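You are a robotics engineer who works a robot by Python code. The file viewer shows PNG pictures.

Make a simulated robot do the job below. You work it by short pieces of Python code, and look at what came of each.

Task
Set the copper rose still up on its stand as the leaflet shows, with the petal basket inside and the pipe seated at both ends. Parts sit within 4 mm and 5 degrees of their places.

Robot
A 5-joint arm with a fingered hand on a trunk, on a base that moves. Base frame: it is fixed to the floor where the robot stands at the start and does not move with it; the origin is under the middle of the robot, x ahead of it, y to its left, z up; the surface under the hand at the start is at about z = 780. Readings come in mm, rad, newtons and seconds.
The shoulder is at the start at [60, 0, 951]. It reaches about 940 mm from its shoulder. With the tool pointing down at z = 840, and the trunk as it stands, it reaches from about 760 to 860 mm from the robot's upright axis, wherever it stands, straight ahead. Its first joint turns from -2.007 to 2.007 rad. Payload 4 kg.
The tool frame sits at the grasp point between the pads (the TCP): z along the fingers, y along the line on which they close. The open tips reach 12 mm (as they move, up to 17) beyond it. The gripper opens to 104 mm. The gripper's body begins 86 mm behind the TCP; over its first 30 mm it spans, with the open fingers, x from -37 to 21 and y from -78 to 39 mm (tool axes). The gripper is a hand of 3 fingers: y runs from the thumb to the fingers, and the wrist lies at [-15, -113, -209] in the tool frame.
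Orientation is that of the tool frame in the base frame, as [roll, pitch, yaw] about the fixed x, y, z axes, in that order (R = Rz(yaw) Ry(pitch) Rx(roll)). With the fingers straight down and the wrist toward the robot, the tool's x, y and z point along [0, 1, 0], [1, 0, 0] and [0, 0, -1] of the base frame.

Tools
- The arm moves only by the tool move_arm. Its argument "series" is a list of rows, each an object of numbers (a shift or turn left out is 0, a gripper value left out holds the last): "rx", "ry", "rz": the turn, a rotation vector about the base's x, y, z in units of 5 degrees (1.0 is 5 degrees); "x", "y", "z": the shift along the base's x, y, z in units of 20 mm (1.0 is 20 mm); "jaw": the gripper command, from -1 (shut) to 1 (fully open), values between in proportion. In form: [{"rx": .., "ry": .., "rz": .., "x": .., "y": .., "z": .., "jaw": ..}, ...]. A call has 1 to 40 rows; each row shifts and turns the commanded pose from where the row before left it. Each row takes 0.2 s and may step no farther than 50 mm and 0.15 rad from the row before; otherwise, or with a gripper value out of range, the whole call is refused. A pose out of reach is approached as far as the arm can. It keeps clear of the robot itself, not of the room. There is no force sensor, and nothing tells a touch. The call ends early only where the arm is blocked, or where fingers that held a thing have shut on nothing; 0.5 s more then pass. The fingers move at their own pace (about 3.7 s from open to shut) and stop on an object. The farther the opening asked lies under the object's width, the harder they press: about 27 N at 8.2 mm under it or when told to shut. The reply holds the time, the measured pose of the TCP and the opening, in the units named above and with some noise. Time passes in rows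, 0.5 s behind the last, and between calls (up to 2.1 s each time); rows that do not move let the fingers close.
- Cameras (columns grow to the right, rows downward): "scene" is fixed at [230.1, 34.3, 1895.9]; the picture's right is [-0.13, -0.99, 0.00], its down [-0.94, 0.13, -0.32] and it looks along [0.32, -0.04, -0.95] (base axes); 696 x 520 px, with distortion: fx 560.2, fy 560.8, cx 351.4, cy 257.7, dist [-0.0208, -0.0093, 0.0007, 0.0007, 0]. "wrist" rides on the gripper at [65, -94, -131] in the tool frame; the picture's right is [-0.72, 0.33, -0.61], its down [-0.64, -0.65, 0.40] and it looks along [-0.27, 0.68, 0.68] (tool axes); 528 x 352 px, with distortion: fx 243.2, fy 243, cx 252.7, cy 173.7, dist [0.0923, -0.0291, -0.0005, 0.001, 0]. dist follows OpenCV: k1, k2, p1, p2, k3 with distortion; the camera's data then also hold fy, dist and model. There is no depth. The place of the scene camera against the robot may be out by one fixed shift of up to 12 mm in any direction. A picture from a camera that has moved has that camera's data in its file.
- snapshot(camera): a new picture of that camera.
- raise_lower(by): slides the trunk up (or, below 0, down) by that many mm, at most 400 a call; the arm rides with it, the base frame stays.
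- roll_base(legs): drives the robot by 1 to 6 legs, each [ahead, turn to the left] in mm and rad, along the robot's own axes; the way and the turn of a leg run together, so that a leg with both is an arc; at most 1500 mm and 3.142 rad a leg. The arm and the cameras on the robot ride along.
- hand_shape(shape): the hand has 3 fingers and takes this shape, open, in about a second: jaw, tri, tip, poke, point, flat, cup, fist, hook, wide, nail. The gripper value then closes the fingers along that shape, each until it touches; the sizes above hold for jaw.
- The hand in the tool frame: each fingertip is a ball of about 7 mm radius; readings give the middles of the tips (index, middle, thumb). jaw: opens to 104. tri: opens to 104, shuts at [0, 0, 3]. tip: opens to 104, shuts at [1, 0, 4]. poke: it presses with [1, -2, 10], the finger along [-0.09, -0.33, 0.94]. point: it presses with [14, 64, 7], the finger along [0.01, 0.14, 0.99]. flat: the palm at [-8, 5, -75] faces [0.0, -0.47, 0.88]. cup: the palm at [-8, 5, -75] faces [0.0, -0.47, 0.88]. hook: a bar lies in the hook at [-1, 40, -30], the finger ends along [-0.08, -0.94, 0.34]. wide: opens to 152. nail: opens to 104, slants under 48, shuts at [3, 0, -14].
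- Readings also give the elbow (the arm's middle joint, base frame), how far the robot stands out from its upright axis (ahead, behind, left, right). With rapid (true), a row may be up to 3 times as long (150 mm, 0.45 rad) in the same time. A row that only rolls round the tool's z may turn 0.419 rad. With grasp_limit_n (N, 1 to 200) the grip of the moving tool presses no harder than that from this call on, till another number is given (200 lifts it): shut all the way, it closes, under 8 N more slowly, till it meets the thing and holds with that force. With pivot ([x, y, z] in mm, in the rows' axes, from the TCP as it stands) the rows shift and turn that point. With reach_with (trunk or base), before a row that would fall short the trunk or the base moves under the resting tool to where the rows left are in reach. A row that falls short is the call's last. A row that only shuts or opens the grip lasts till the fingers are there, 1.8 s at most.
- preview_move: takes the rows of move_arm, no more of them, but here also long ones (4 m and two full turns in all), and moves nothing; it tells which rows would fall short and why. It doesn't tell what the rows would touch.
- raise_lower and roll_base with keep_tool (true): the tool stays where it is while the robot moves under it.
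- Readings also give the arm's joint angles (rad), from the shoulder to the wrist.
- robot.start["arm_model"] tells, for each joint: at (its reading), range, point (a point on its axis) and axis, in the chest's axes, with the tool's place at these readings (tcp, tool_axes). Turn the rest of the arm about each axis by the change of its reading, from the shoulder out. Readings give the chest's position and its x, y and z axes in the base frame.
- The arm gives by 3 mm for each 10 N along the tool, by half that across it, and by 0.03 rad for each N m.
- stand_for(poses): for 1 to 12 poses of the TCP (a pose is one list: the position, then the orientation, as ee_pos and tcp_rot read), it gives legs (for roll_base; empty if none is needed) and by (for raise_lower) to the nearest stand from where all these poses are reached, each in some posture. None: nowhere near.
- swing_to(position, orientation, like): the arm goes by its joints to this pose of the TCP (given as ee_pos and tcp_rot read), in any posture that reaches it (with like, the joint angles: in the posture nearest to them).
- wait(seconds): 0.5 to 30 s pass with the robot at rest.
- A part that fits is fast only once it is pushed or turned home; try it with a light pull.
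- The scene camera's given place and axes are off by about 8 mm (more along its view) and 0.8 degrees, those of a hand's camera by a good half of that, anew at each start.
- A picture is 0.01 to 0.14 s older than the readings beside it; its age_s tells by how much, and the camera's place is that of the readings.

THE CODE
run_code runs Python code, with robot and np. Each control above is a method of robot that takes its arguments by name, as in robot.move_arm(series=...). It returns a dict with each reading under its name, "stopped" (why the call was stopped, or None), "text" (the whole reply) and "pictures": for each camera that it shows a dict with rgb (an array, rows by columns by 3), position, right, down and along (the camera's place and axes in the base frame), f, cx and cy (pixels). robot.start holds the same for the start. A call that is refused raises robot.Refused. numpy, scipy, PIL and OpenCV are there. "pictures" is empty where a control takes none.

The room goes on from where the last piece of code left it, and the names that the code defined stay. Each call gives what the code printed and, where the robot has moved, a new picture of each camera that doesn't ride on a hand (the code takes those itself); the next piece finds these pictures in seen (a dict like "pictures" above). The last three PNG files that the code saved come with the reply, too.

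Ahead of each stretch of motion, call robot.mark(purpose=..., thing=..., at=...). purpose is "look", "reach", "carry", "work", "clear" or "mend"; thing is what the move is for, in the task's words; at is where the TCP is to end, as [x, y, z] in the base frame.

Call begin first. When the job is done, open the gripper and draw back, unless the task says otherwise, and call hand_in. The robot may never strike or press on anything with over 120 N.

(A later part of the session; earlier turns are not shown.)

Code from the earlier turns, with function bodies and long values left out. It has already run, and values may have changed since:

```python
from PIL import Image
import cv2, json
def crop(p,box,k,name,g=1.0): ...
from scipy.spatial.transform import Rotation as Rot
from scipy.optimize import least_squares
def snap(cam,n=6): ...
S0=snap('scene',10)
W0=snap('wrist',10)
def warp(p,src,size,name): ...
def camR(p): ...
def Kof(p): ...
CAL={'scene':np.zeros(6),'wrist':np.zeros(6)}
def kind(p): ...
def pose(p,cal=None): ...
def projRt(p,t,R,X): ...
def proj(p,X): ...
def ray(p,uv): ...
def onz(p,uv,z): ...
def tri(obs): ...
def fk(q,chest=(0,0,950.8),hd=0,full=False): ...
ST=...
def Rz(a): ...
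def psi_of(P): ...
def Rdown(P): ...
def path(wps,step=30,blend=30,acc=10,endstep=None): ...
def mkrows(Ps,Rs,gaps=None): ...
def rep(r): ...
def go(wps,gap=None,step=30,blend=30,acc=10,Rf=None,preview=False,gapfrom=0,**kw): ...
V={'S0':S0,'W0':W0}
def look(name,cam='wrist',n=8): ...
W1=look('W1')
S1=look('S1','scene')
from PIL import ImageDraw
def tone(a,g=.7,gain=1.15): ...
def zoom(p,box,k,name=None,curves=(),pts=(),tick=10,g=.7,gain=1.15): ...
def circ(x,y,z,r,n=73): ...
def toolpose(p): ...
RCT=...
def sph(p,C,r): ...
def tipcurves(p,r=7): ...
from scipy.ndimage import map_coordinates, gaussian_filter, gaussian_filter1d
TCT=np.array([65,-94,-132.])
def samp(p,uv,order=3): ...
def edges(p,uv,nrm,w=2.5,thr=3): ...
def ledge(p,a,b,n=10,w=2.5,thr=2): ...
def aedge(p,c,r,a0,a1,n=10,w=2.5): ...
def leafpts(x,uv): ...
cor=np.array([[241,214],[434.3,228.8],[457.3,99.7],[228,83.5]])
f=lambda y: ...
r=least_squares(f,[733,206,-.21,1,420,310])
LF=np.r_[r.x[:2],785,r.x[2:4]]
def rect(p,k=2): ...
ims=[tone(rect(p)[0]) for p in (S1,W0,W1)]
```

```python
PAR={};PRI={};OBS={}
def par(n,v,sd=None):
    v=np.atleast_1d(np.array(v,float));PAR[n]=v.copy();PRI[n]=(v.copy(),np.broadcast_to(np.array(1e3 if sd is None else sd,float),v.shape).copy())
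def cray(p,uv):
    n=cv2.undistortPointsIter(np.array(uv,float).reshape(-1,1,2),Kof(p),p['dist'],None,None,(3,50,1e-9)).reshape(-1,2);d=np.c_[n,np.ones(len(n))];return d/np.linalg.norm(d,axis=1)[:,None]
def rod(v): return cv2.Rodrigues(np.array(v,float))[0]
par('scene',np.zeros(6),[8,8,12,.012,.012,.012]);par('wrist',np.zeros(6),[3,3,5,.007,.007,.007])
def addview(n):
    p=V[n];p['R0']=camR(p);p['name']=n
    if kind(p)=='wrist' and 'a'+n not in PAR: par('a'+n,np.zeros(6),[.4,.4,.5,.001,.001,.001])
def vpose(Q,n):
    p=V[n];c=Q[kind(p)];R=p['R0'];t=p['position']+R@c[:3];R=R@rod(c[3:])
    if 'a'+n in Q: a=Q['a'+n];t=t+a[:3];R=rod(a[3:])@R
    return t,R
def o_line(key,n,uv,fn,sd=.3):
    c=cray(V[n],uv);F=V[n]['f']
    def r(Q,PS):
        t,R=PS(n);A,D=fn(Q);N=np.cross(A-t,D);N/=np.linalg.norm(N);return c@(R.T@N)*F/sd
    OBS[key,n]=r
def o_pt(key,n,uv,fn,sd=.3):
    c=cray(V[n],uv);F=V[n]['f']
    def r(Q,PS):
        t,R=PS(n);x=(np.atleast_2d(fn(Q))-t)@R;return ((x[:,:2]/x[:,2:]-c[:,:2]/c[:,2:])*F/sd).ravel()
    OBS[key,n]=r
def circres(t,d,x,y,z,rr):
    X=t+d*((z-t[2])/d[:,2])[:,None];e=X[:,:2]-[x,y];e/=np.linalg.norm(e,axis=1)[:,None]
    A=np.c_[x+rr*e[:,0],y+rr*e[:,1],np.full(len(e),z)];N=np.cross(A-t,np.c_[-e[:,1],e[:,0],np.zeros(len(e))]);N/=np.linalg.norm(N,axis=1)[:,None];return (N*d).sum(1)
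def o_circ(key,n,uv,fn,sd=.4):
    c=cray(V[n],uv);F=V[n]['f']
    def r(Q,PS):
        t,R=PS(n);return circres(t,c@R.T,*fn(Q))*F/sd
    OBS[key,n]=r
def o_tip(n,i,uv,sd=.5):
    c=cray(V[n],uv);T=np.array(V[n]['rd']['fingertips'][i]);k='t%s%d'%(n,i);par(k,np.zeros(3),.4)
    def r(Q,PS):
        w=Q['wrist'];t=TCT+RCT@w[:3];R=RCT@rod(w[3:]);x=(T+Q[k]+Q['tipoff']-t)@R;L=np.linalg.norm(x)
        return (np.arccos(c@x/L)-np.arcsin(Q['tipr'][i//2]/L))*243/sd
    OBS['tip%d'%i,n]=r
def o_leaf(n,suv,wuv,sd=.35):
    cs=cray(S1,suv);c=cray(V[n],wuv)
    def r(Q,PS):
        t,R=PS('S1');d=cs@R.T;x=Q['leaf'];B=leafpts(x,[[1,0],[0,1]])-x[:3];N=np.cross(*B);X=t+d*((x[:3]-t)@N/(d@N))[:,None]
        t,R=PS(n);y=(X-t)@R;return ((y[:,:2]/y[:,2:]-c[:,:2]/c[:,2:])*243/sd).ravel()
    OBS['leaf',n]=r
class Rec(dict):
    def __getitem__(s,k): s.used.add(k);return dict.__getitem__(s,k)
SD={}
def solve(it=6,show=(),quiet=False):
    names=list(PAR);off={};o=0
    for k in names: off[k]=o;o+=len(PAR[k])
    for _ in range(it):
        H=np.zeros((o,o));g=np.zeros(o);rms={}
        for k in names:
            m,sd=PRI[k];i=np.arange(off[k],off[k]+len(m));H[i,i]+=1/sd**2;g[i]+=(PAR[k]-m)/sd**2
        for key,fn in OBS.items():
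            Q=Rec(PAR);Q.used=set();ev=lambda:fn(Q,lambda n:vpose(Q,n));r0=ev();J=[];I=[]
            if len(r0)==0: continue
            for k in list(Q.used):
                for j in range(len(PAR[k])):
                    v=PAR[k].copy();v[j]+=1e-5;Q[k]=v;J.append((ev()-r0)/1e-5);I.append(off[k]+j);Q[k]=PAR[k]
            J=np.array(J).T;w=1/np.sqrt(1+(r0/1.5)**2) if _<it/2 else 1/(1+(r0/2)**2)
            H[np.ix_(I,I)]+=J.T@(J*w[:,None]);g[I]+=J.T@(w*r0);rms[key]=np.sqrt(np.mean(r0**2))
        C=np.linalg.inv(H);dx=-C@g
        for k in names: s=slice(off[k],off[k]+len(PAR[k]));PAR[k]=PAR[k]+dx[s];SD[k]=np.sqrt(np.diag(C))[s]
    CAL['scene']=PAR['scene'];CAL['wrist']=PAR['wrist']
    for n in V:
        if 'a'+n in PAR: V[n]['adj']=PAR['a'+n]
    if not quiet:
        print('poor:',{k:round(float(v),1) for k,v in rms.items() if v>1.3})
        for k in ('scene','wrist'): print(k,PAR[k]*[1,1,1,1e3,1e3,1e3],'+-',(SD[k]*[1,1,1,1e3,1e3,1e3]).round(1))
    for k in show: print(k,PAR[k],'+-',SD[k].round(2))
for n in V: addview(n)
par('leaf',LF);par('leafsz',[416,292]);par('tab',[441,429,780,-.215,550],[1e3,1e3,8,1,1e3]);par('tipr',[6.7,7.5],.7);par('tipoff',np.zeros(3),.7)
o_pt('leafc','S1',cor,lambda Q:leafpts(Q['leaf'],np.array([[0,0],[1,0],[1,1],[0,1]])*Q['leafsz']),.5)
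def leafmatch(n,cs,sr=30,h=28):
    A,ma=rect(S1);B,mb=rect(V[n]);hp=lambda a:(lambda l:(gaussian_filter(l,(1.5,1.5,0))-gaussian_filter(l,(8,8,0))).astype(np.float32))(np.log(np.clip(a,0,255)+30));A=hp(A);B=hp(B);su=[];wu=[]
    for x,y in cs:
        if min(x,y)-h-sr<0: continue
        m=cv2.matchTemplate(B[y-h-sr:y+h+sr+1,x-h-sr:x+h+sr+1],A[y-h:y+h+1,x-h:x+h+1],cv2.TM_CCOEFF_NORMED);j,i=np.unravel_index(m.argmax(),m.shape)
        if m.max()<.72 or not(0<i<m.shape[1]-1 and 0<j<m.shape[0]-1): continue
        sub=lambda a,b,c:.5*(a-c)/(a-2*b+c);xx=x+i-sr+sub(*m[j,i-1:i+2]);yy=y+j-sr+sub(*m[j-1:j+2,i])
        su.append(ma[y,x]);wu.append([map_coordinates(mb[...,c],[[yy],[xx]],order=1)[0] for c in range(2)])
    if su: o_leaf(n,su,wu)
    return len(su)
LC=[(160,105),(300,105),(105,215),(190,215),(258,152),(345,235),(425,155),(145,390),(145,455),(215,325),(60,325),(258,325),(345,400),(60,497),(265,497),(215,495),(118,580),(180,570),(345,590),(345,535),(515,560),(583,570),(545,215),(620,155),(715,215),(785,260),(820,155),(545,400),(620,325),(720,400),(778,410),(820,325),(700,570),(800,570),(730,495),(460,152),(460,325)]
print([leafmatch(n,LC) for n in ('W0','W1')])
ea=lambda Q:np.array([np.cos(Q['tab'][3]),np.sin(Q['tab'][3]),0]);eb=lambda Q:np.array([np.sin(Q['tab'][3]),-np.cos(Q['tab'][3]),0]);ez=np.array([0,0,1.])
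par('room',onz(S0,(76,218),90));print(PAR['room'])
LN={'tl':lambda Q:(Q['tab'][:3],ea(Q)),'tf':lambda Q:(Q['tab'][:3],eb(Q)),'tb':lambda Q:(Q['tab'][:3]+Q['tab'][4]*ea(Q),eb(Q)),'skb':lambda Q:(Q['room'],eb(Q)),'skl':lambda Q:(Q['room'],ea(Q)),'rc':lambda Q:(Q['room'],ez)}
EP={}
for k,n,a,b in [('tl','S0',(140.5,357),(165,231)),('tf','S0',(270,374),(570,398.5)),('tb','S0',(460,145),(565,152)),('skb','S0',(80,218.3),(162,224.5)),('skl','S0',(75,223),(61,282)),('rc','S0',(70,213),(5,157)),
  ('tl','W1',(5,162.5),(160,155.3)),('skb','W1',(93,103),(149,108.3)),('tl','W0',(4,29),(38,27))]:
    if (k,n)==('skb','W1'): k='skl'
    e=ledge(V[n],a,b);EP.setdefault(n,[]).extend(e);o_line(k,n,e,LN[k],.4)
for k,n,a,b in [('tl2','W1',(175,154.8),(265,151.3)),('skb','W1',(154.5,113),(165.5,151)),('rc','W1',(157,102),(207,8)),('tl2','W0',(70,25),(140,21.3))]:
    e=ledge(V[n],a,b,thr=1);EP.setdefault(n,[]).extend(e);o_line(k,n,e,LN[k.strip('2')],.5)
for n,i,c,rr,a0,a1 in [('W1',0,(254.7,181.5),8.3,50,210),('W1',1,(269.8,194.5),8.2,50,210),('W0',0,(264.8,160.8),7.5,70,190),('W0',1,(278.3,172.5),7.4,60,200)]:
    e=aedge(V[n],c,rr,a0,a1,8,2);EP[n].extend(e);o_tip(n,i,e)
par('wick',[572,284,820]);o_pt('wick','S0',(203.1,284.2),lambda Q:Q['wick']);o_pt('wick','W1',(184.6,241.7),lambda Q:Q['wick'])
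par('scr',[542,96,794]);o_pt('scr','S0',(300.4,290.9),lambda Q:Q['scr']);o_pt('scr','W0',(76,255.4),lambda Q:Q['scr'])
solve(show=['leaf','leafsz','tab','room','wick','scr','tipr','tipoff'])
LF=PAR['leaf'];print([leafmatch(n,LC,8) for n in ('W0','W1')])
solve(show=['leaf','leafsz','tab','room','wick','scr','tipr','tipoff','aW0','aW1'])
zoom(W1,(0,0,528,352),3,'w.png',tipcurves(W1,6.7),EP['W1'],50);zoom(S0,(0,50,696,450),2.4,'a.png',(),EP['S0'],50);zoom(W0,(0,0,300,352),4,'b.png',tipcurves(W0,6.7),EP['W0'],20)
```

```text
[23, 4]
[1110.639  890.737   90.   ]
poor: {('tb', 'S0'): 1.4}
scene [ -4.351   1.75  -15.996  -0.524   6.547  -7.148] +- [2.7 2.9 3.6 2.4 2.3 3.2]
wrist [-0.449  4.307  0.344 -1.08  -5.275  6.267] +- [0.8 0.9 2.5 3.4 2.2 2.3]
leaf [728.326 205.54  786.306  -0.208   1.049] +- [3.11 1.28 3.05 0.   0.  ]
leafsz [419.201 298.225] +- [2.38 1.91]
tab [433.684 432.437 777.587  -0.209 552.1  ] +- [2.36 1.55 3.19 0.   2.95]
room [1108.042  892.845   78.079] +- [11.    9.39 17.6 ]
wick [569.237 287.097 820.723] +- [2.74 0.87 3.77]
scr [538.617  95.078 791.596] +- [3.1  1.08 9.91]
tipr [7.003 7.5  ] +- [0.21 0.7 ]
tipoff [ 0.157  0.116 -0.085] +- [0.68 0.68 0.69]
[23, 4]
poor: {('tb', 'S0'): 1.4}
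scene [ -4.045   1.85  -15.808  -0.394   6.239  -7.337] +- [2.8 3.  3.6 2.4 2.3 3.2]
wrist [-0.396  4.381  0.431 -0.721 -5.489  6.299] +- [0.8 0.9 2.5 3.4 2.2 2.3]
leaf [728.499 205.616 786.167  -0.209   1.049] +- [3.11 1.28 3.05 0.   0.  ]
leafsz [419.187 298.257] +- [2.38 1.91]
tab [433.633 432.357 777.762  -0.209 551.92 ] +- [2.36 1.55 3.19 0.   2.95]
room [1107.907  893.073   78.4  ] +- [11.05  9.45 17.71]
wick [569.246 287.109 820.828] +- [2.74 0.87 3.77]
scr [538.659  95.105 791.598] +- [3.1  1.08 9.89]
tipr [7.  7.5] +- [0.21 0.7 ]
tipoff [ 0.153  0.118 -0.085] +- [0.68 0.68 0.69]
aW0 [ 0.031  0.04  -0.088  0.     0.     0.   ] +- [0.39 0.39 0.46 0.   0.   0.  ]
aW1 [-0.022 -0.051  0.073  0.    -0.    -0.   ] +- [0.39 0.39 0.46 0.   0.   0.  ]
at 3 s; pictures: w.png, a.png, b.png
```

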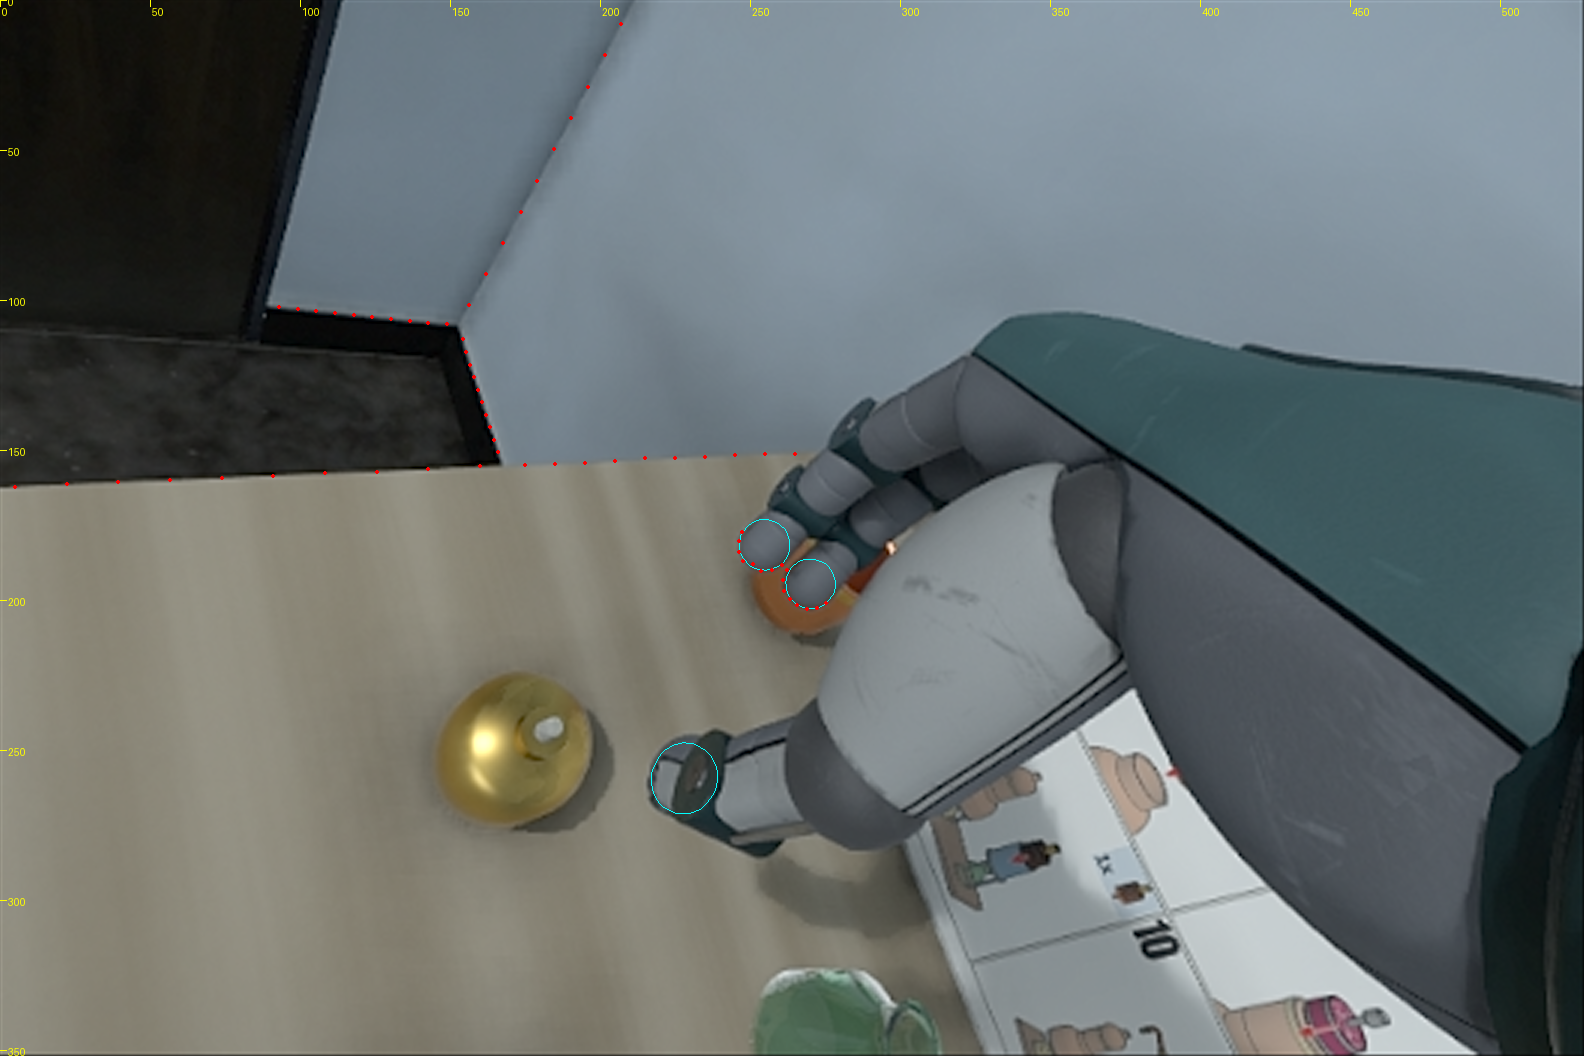

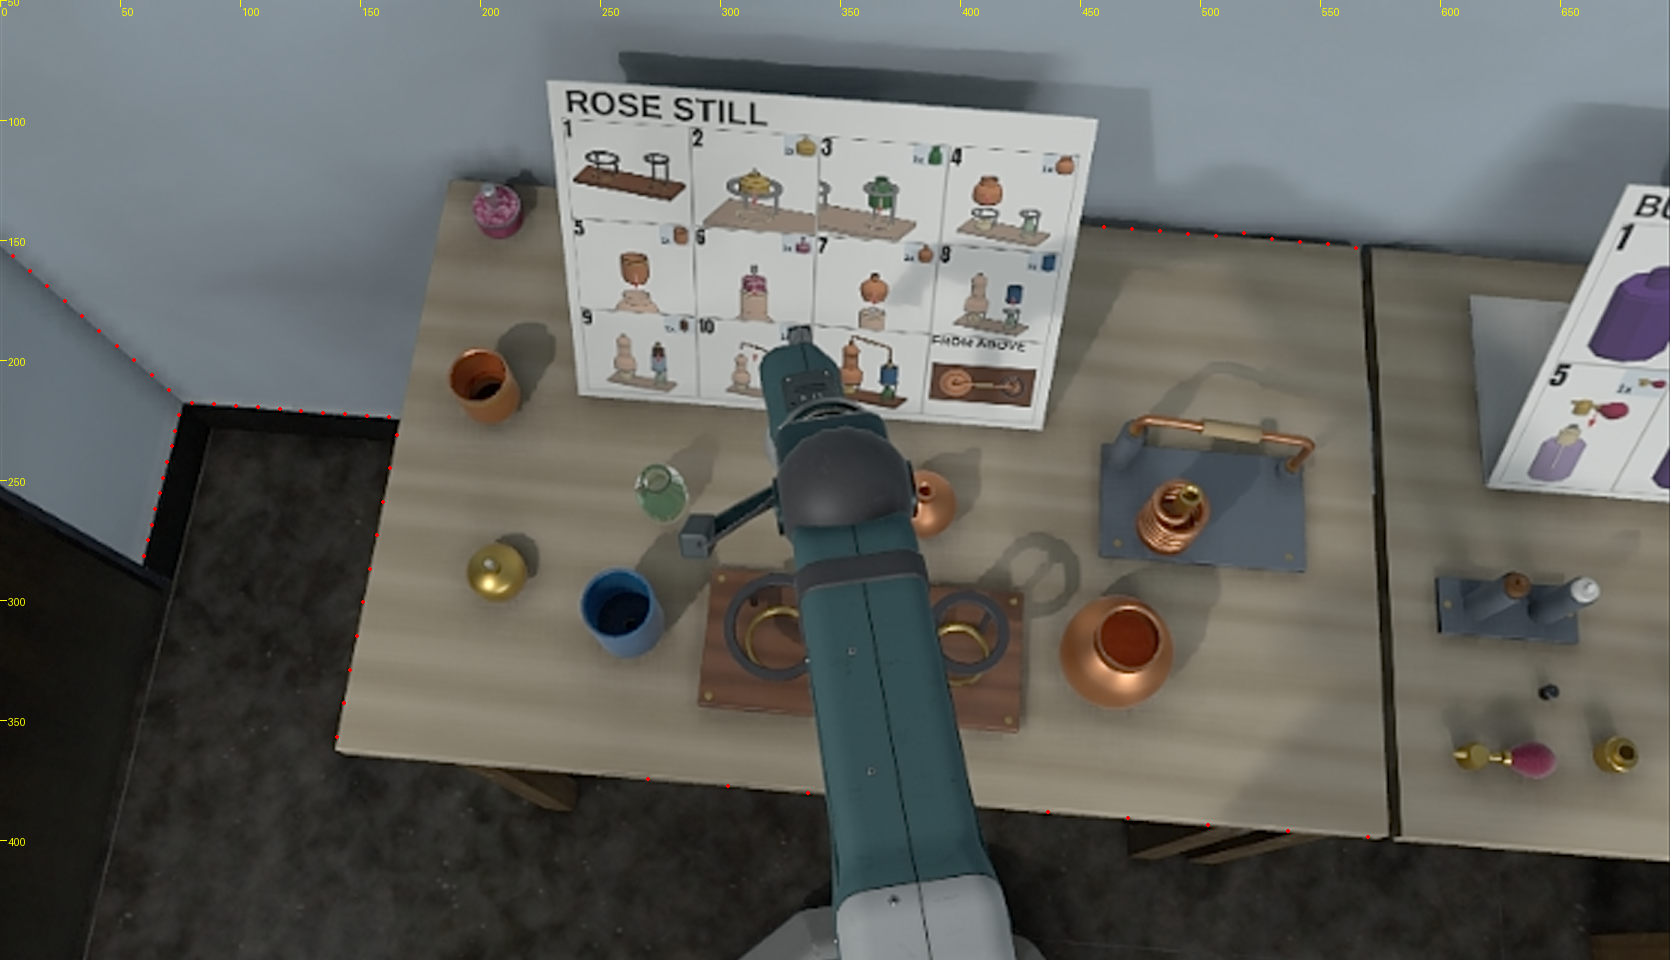

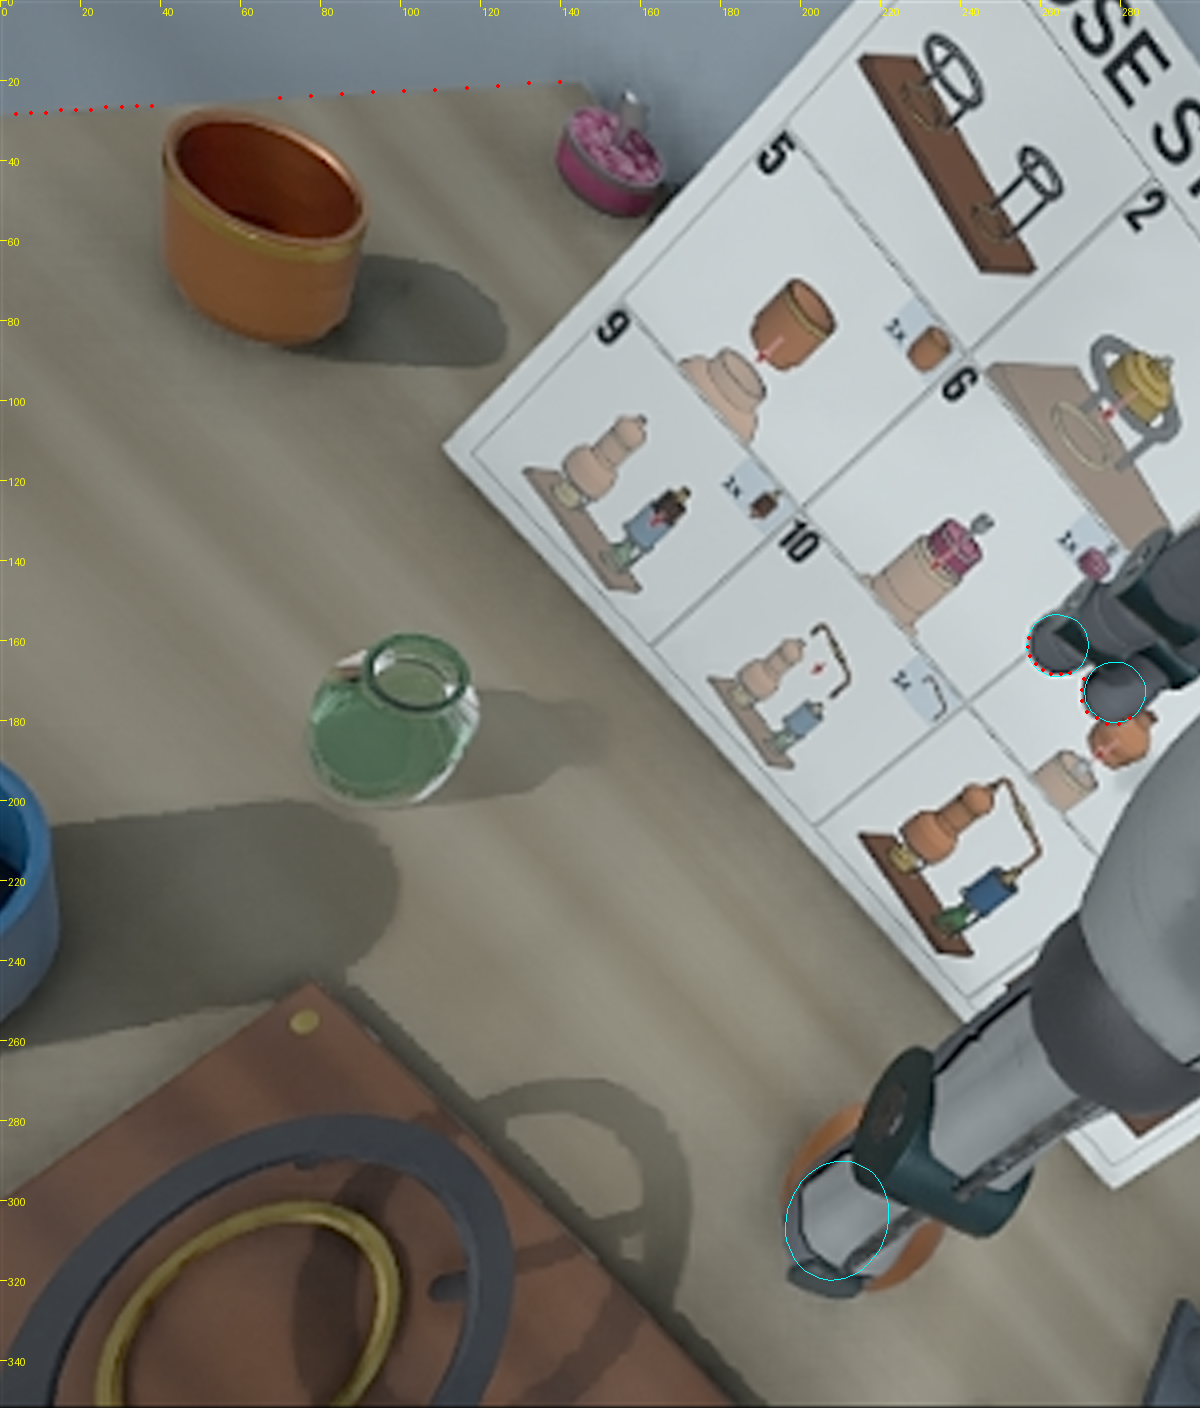

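```python
def tcp_for(x,y,z,off=(-2,0)):
    P=np.array([x,y,z],float)
    for _ in range(3): P=np.array([x,y,z])-Rdown(P)@[off[0],off[1],0]
    return P
def side(p,x,y,z0,z1,hw=45,k=8,name=None,circles=(),g=.7,tips=False):
    t,R=pose(p);d=np.array([x,y])-t[:2];d/=np.linalg.norm(d);u=np.array([d[1],-d[0],0]);n=np.r_[d,0];C=np.array([x,y,0])
    A,Z=np.meshgrid(np.arange(-hw,hw,1/k),np.arange(z1,z0,-1/k));X=C+A[...,None]*u+Z[...,None]*ez
    m=proj(p,X.reshape(-1,3)).reshape(*A.shape,2).astype(np.float32)
    im=Image.fromarray(tone(cv2.remap(p['rgb'].astype(np.float32),m[...,0],m[...,1],cv2.INTER_CUBIC),g));dr=ImageDraw.Draw(im)
    for z in range(int(np.ceil(z0/10)*10),int(z1),10): dr.line([(0,(z1-z)*k),(8,(z1-z)*k)],fill='yellow');dr.text((10,(z1-z)*k-5),str(z),fill='yellow');dr.line([(hw*k-3,(z1-z)*k),(hw*k+3,(z1-z)*k)],fill='red')
    for a in range(-int(hw/10)*10,int(hw),10): dr.line([((a+hw)*k,0),((a+hw)*k,8)],fill='yellow');dr.text(((a+hw)*k,10),str(a),fill='yellow')
    for c in circles:
        Y=(circ(x,y,*c) if len(c)==2 else circ(*c))-t;Y=t+Y*((C-t)@n/(Y@n))[:,None]
        for q in np.c_[((Y-C)@u+hw)*k,(z1-Y[:,2])*k]: dr.rectangle([q[0]-.5,q[1]-.5,q[0]+.5,q[1]+.5],fill='cyan')
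    dr.text((40,25),'%s el %.0f'%(p.get('name',''),np.degrees(np.arctan2(t[2]-(z0+z1)/2,(C-t)@n))),fill='white')
    if name: im.save(name)
    return im
def row(ims,name):
    o=Image.new('RGB',(sum(i.width for i in ims),max(i.height for i in ims)));x=0
    for i in ims: o.paste(i,(x,0));x+=i.width
    o.save(name)
def camchk(p):
    Rm=Rot.from_euler('xyz',p['rd']['tcp_rot']).as_matrix(); print('cam in tool',Rm.T@(p['position']-p['rd']['ee_pos']),'tool from cam',toolpose(p)[0],'fk',fk(p['rd']['joint angles'])[0])
go([tcp_for(569.2,287.6,852)],gap=36,step=25)
W2=look('W2');addview('W2');camchk(W2)
zoom(W2,(0,0,528,352),3,'w.png',tipcurves(W2,7),(),50)
zoom(W2,(160,165,290,290),10,'b.png',tipcurves(W2,7),proj(W2,PAR['wick']))
row([side(p,*PAR['wick'][:2],730,870,40,7) for p in (W1,W2)],'a.png')
```

```text
t 4.3 stop None ee [567.5, 290.0, 851.9] err [-0.8  0.6 -0.1] rerr [ 0.003 -0.001 -0.003] gap 34.2 
 tips [[6.6, 24.3, 3.9], [-11.1, 24.6, 3.9], [-0.2, -24.9, 3.4]] q [-0.492, 0.4, 0.0, 1.827, 0.0, 0.267, 0.002] chest [0.0, 0.7, 950.8]
cam in tool [  65.154  -93.373 -133.006] tool from cam [567.928 290.096 852.895] fk [567.717 289.265 853.098]
at 5 s; pictures: scene, w.png, b.png, a.png
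```

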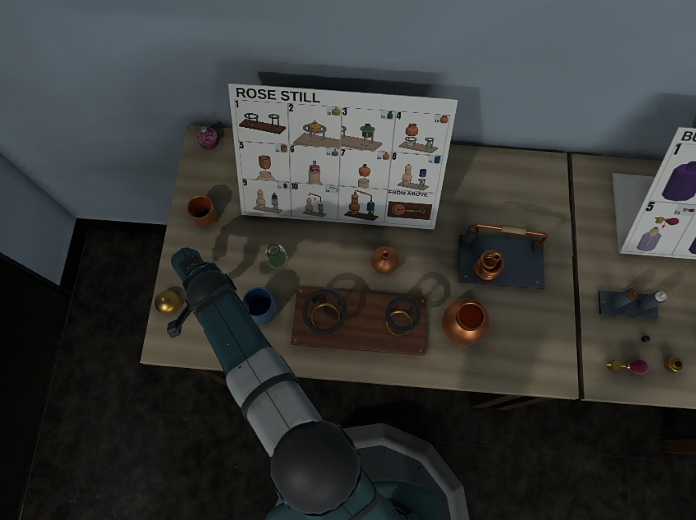

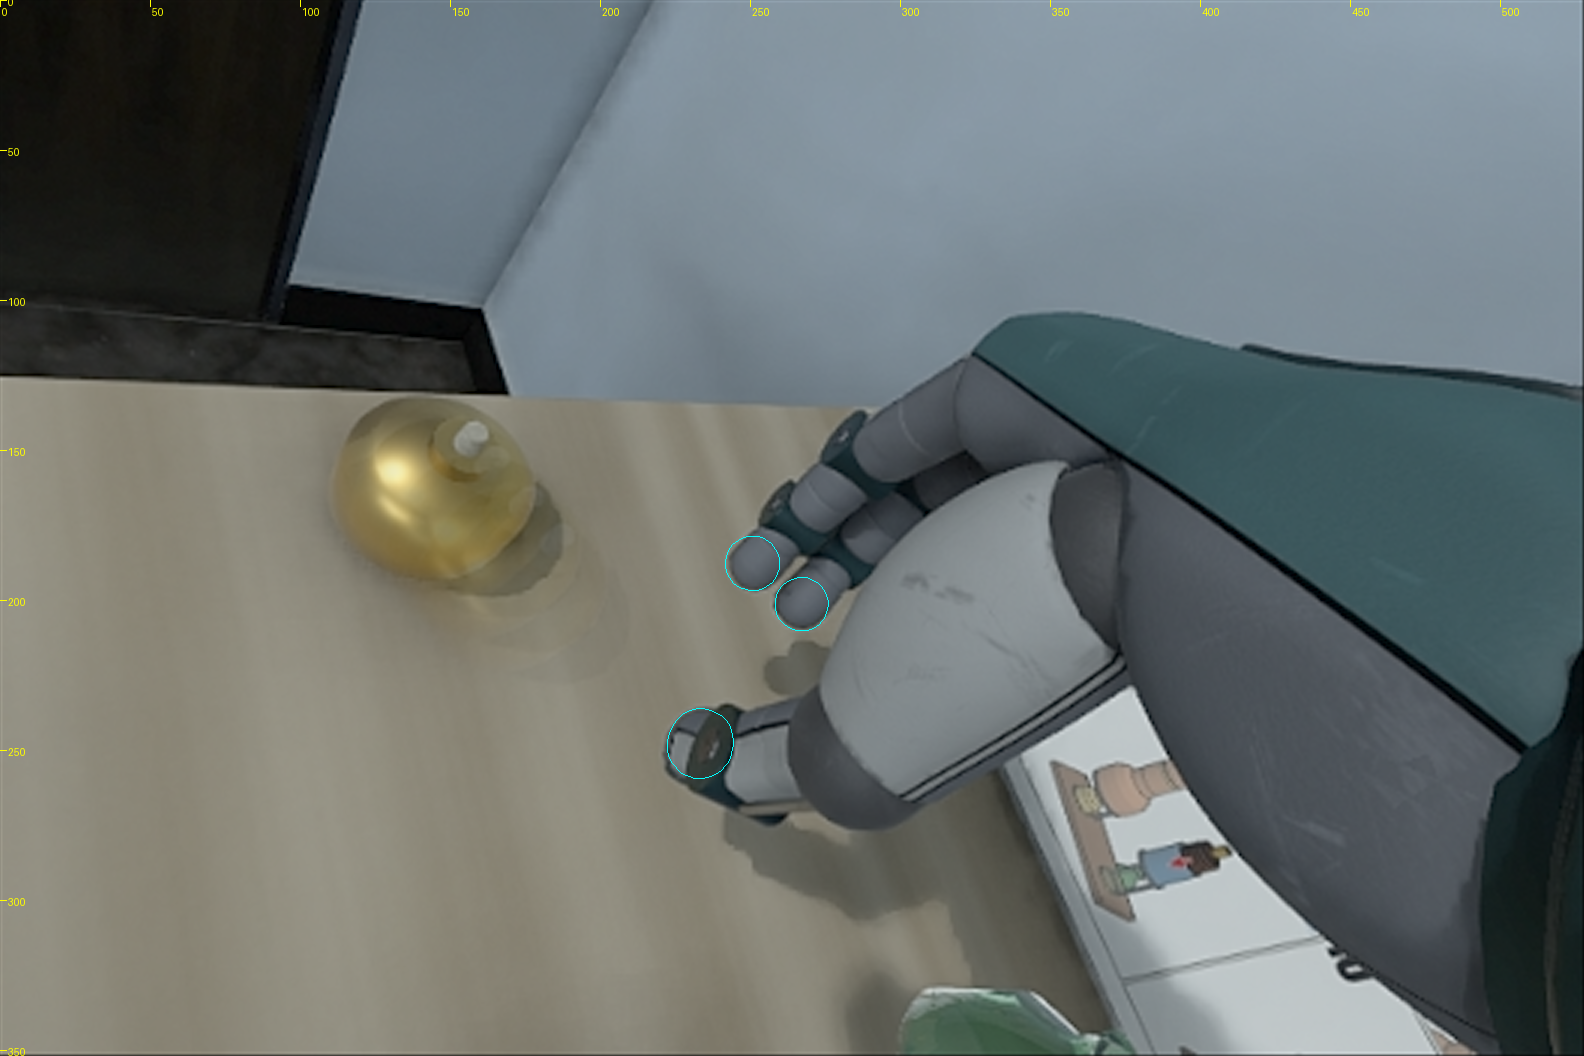

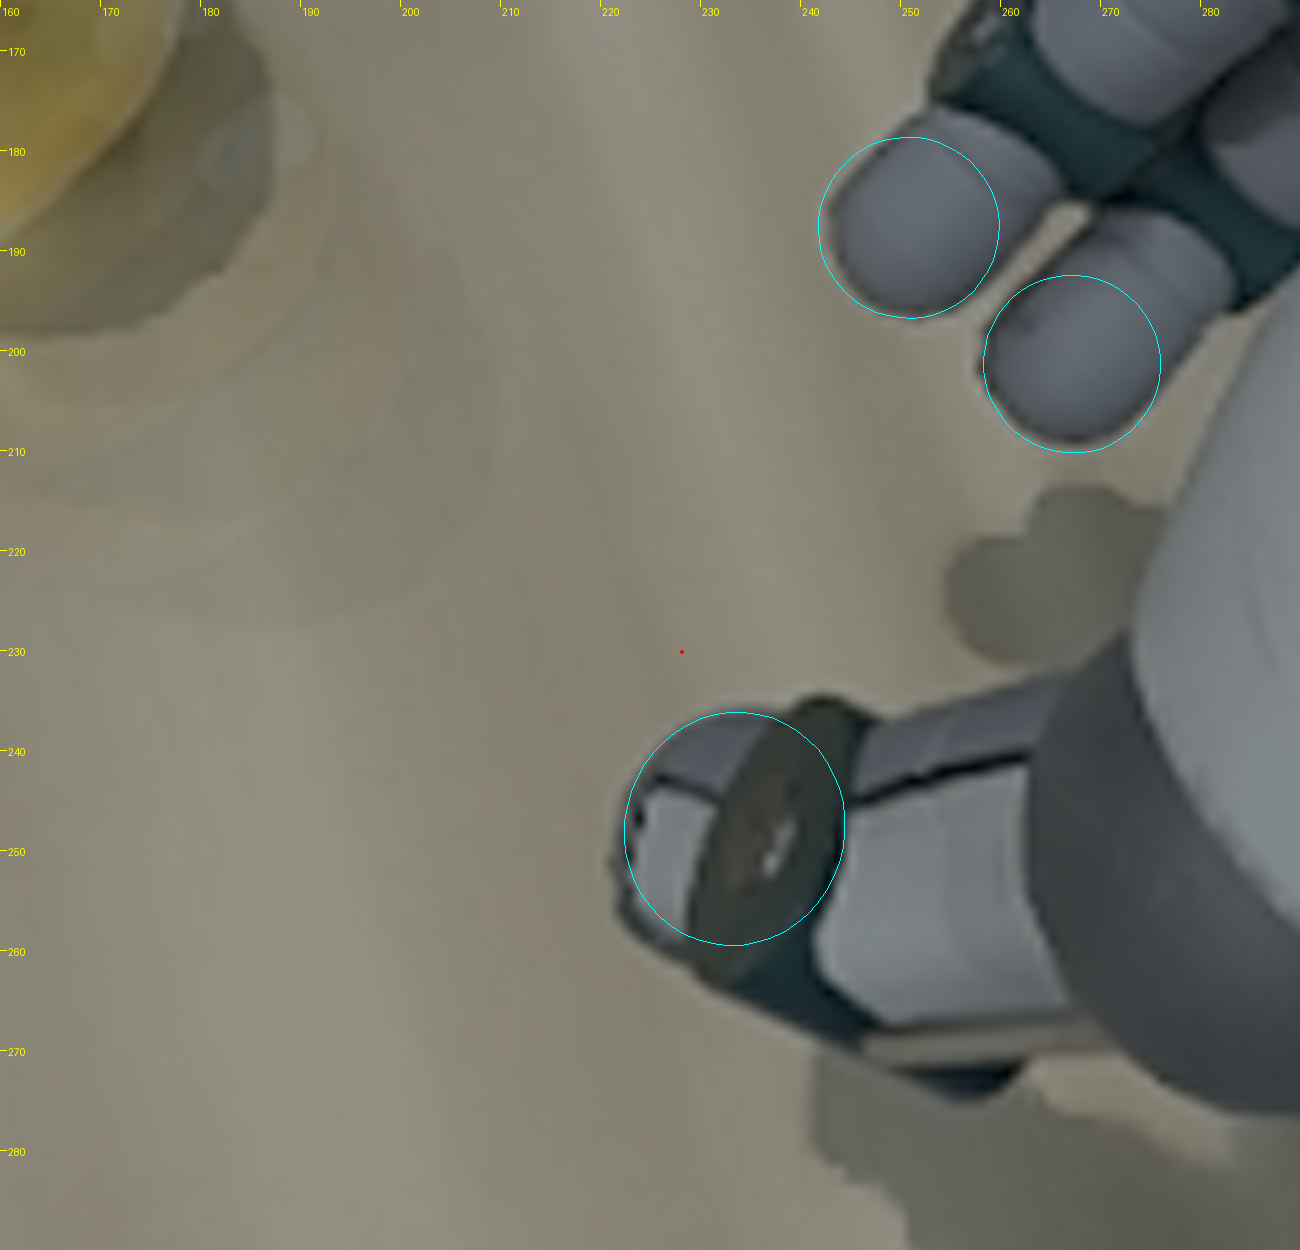

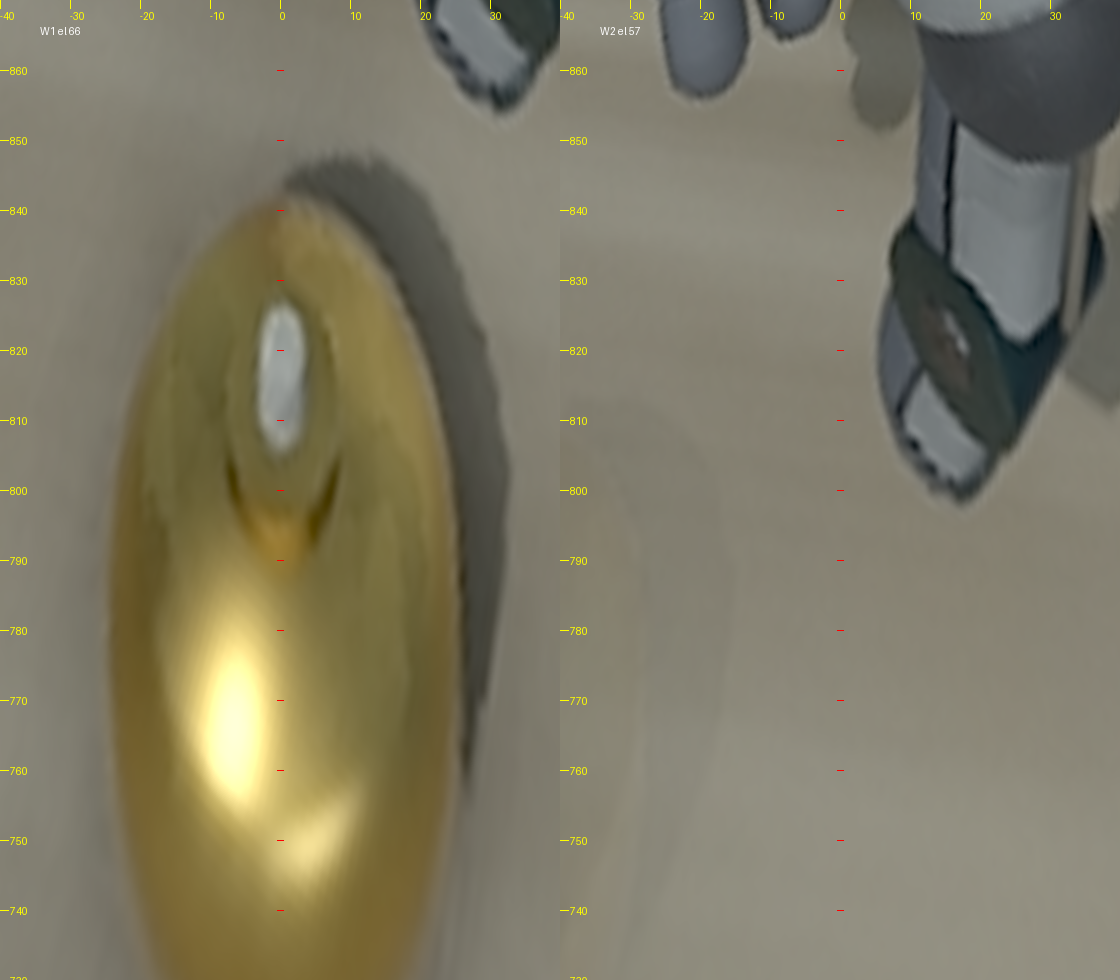

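```python
Wold=W2
W2=look('W2');addview('W2');camchk(W2);S2=look('S2','scene');addview('S2')
print(W2['sd'],W2['isd'],Wold['sd'])
zoom(W2,(95,115,205,215),11,'b.png')
zoom(S2,(130,260,230,340),11,'a.png')
Image.fromarray(np.clip(np.abs(S2['rgb']-S0['rgb'])*5,0,255).astype(np.uint8)).resize((1392,1040)).save('w.png')
```

```text
cam in tool [  65.154  -93.372 -133.019] tool from cam [567.931 290.096 852.91 ] fk [567.717 289.265 853.098]
[0. 0. 0.] 2.15470151705611 [0.    0.    0.033]
at 5 s; pictures: b.png, a.png, w.png
```

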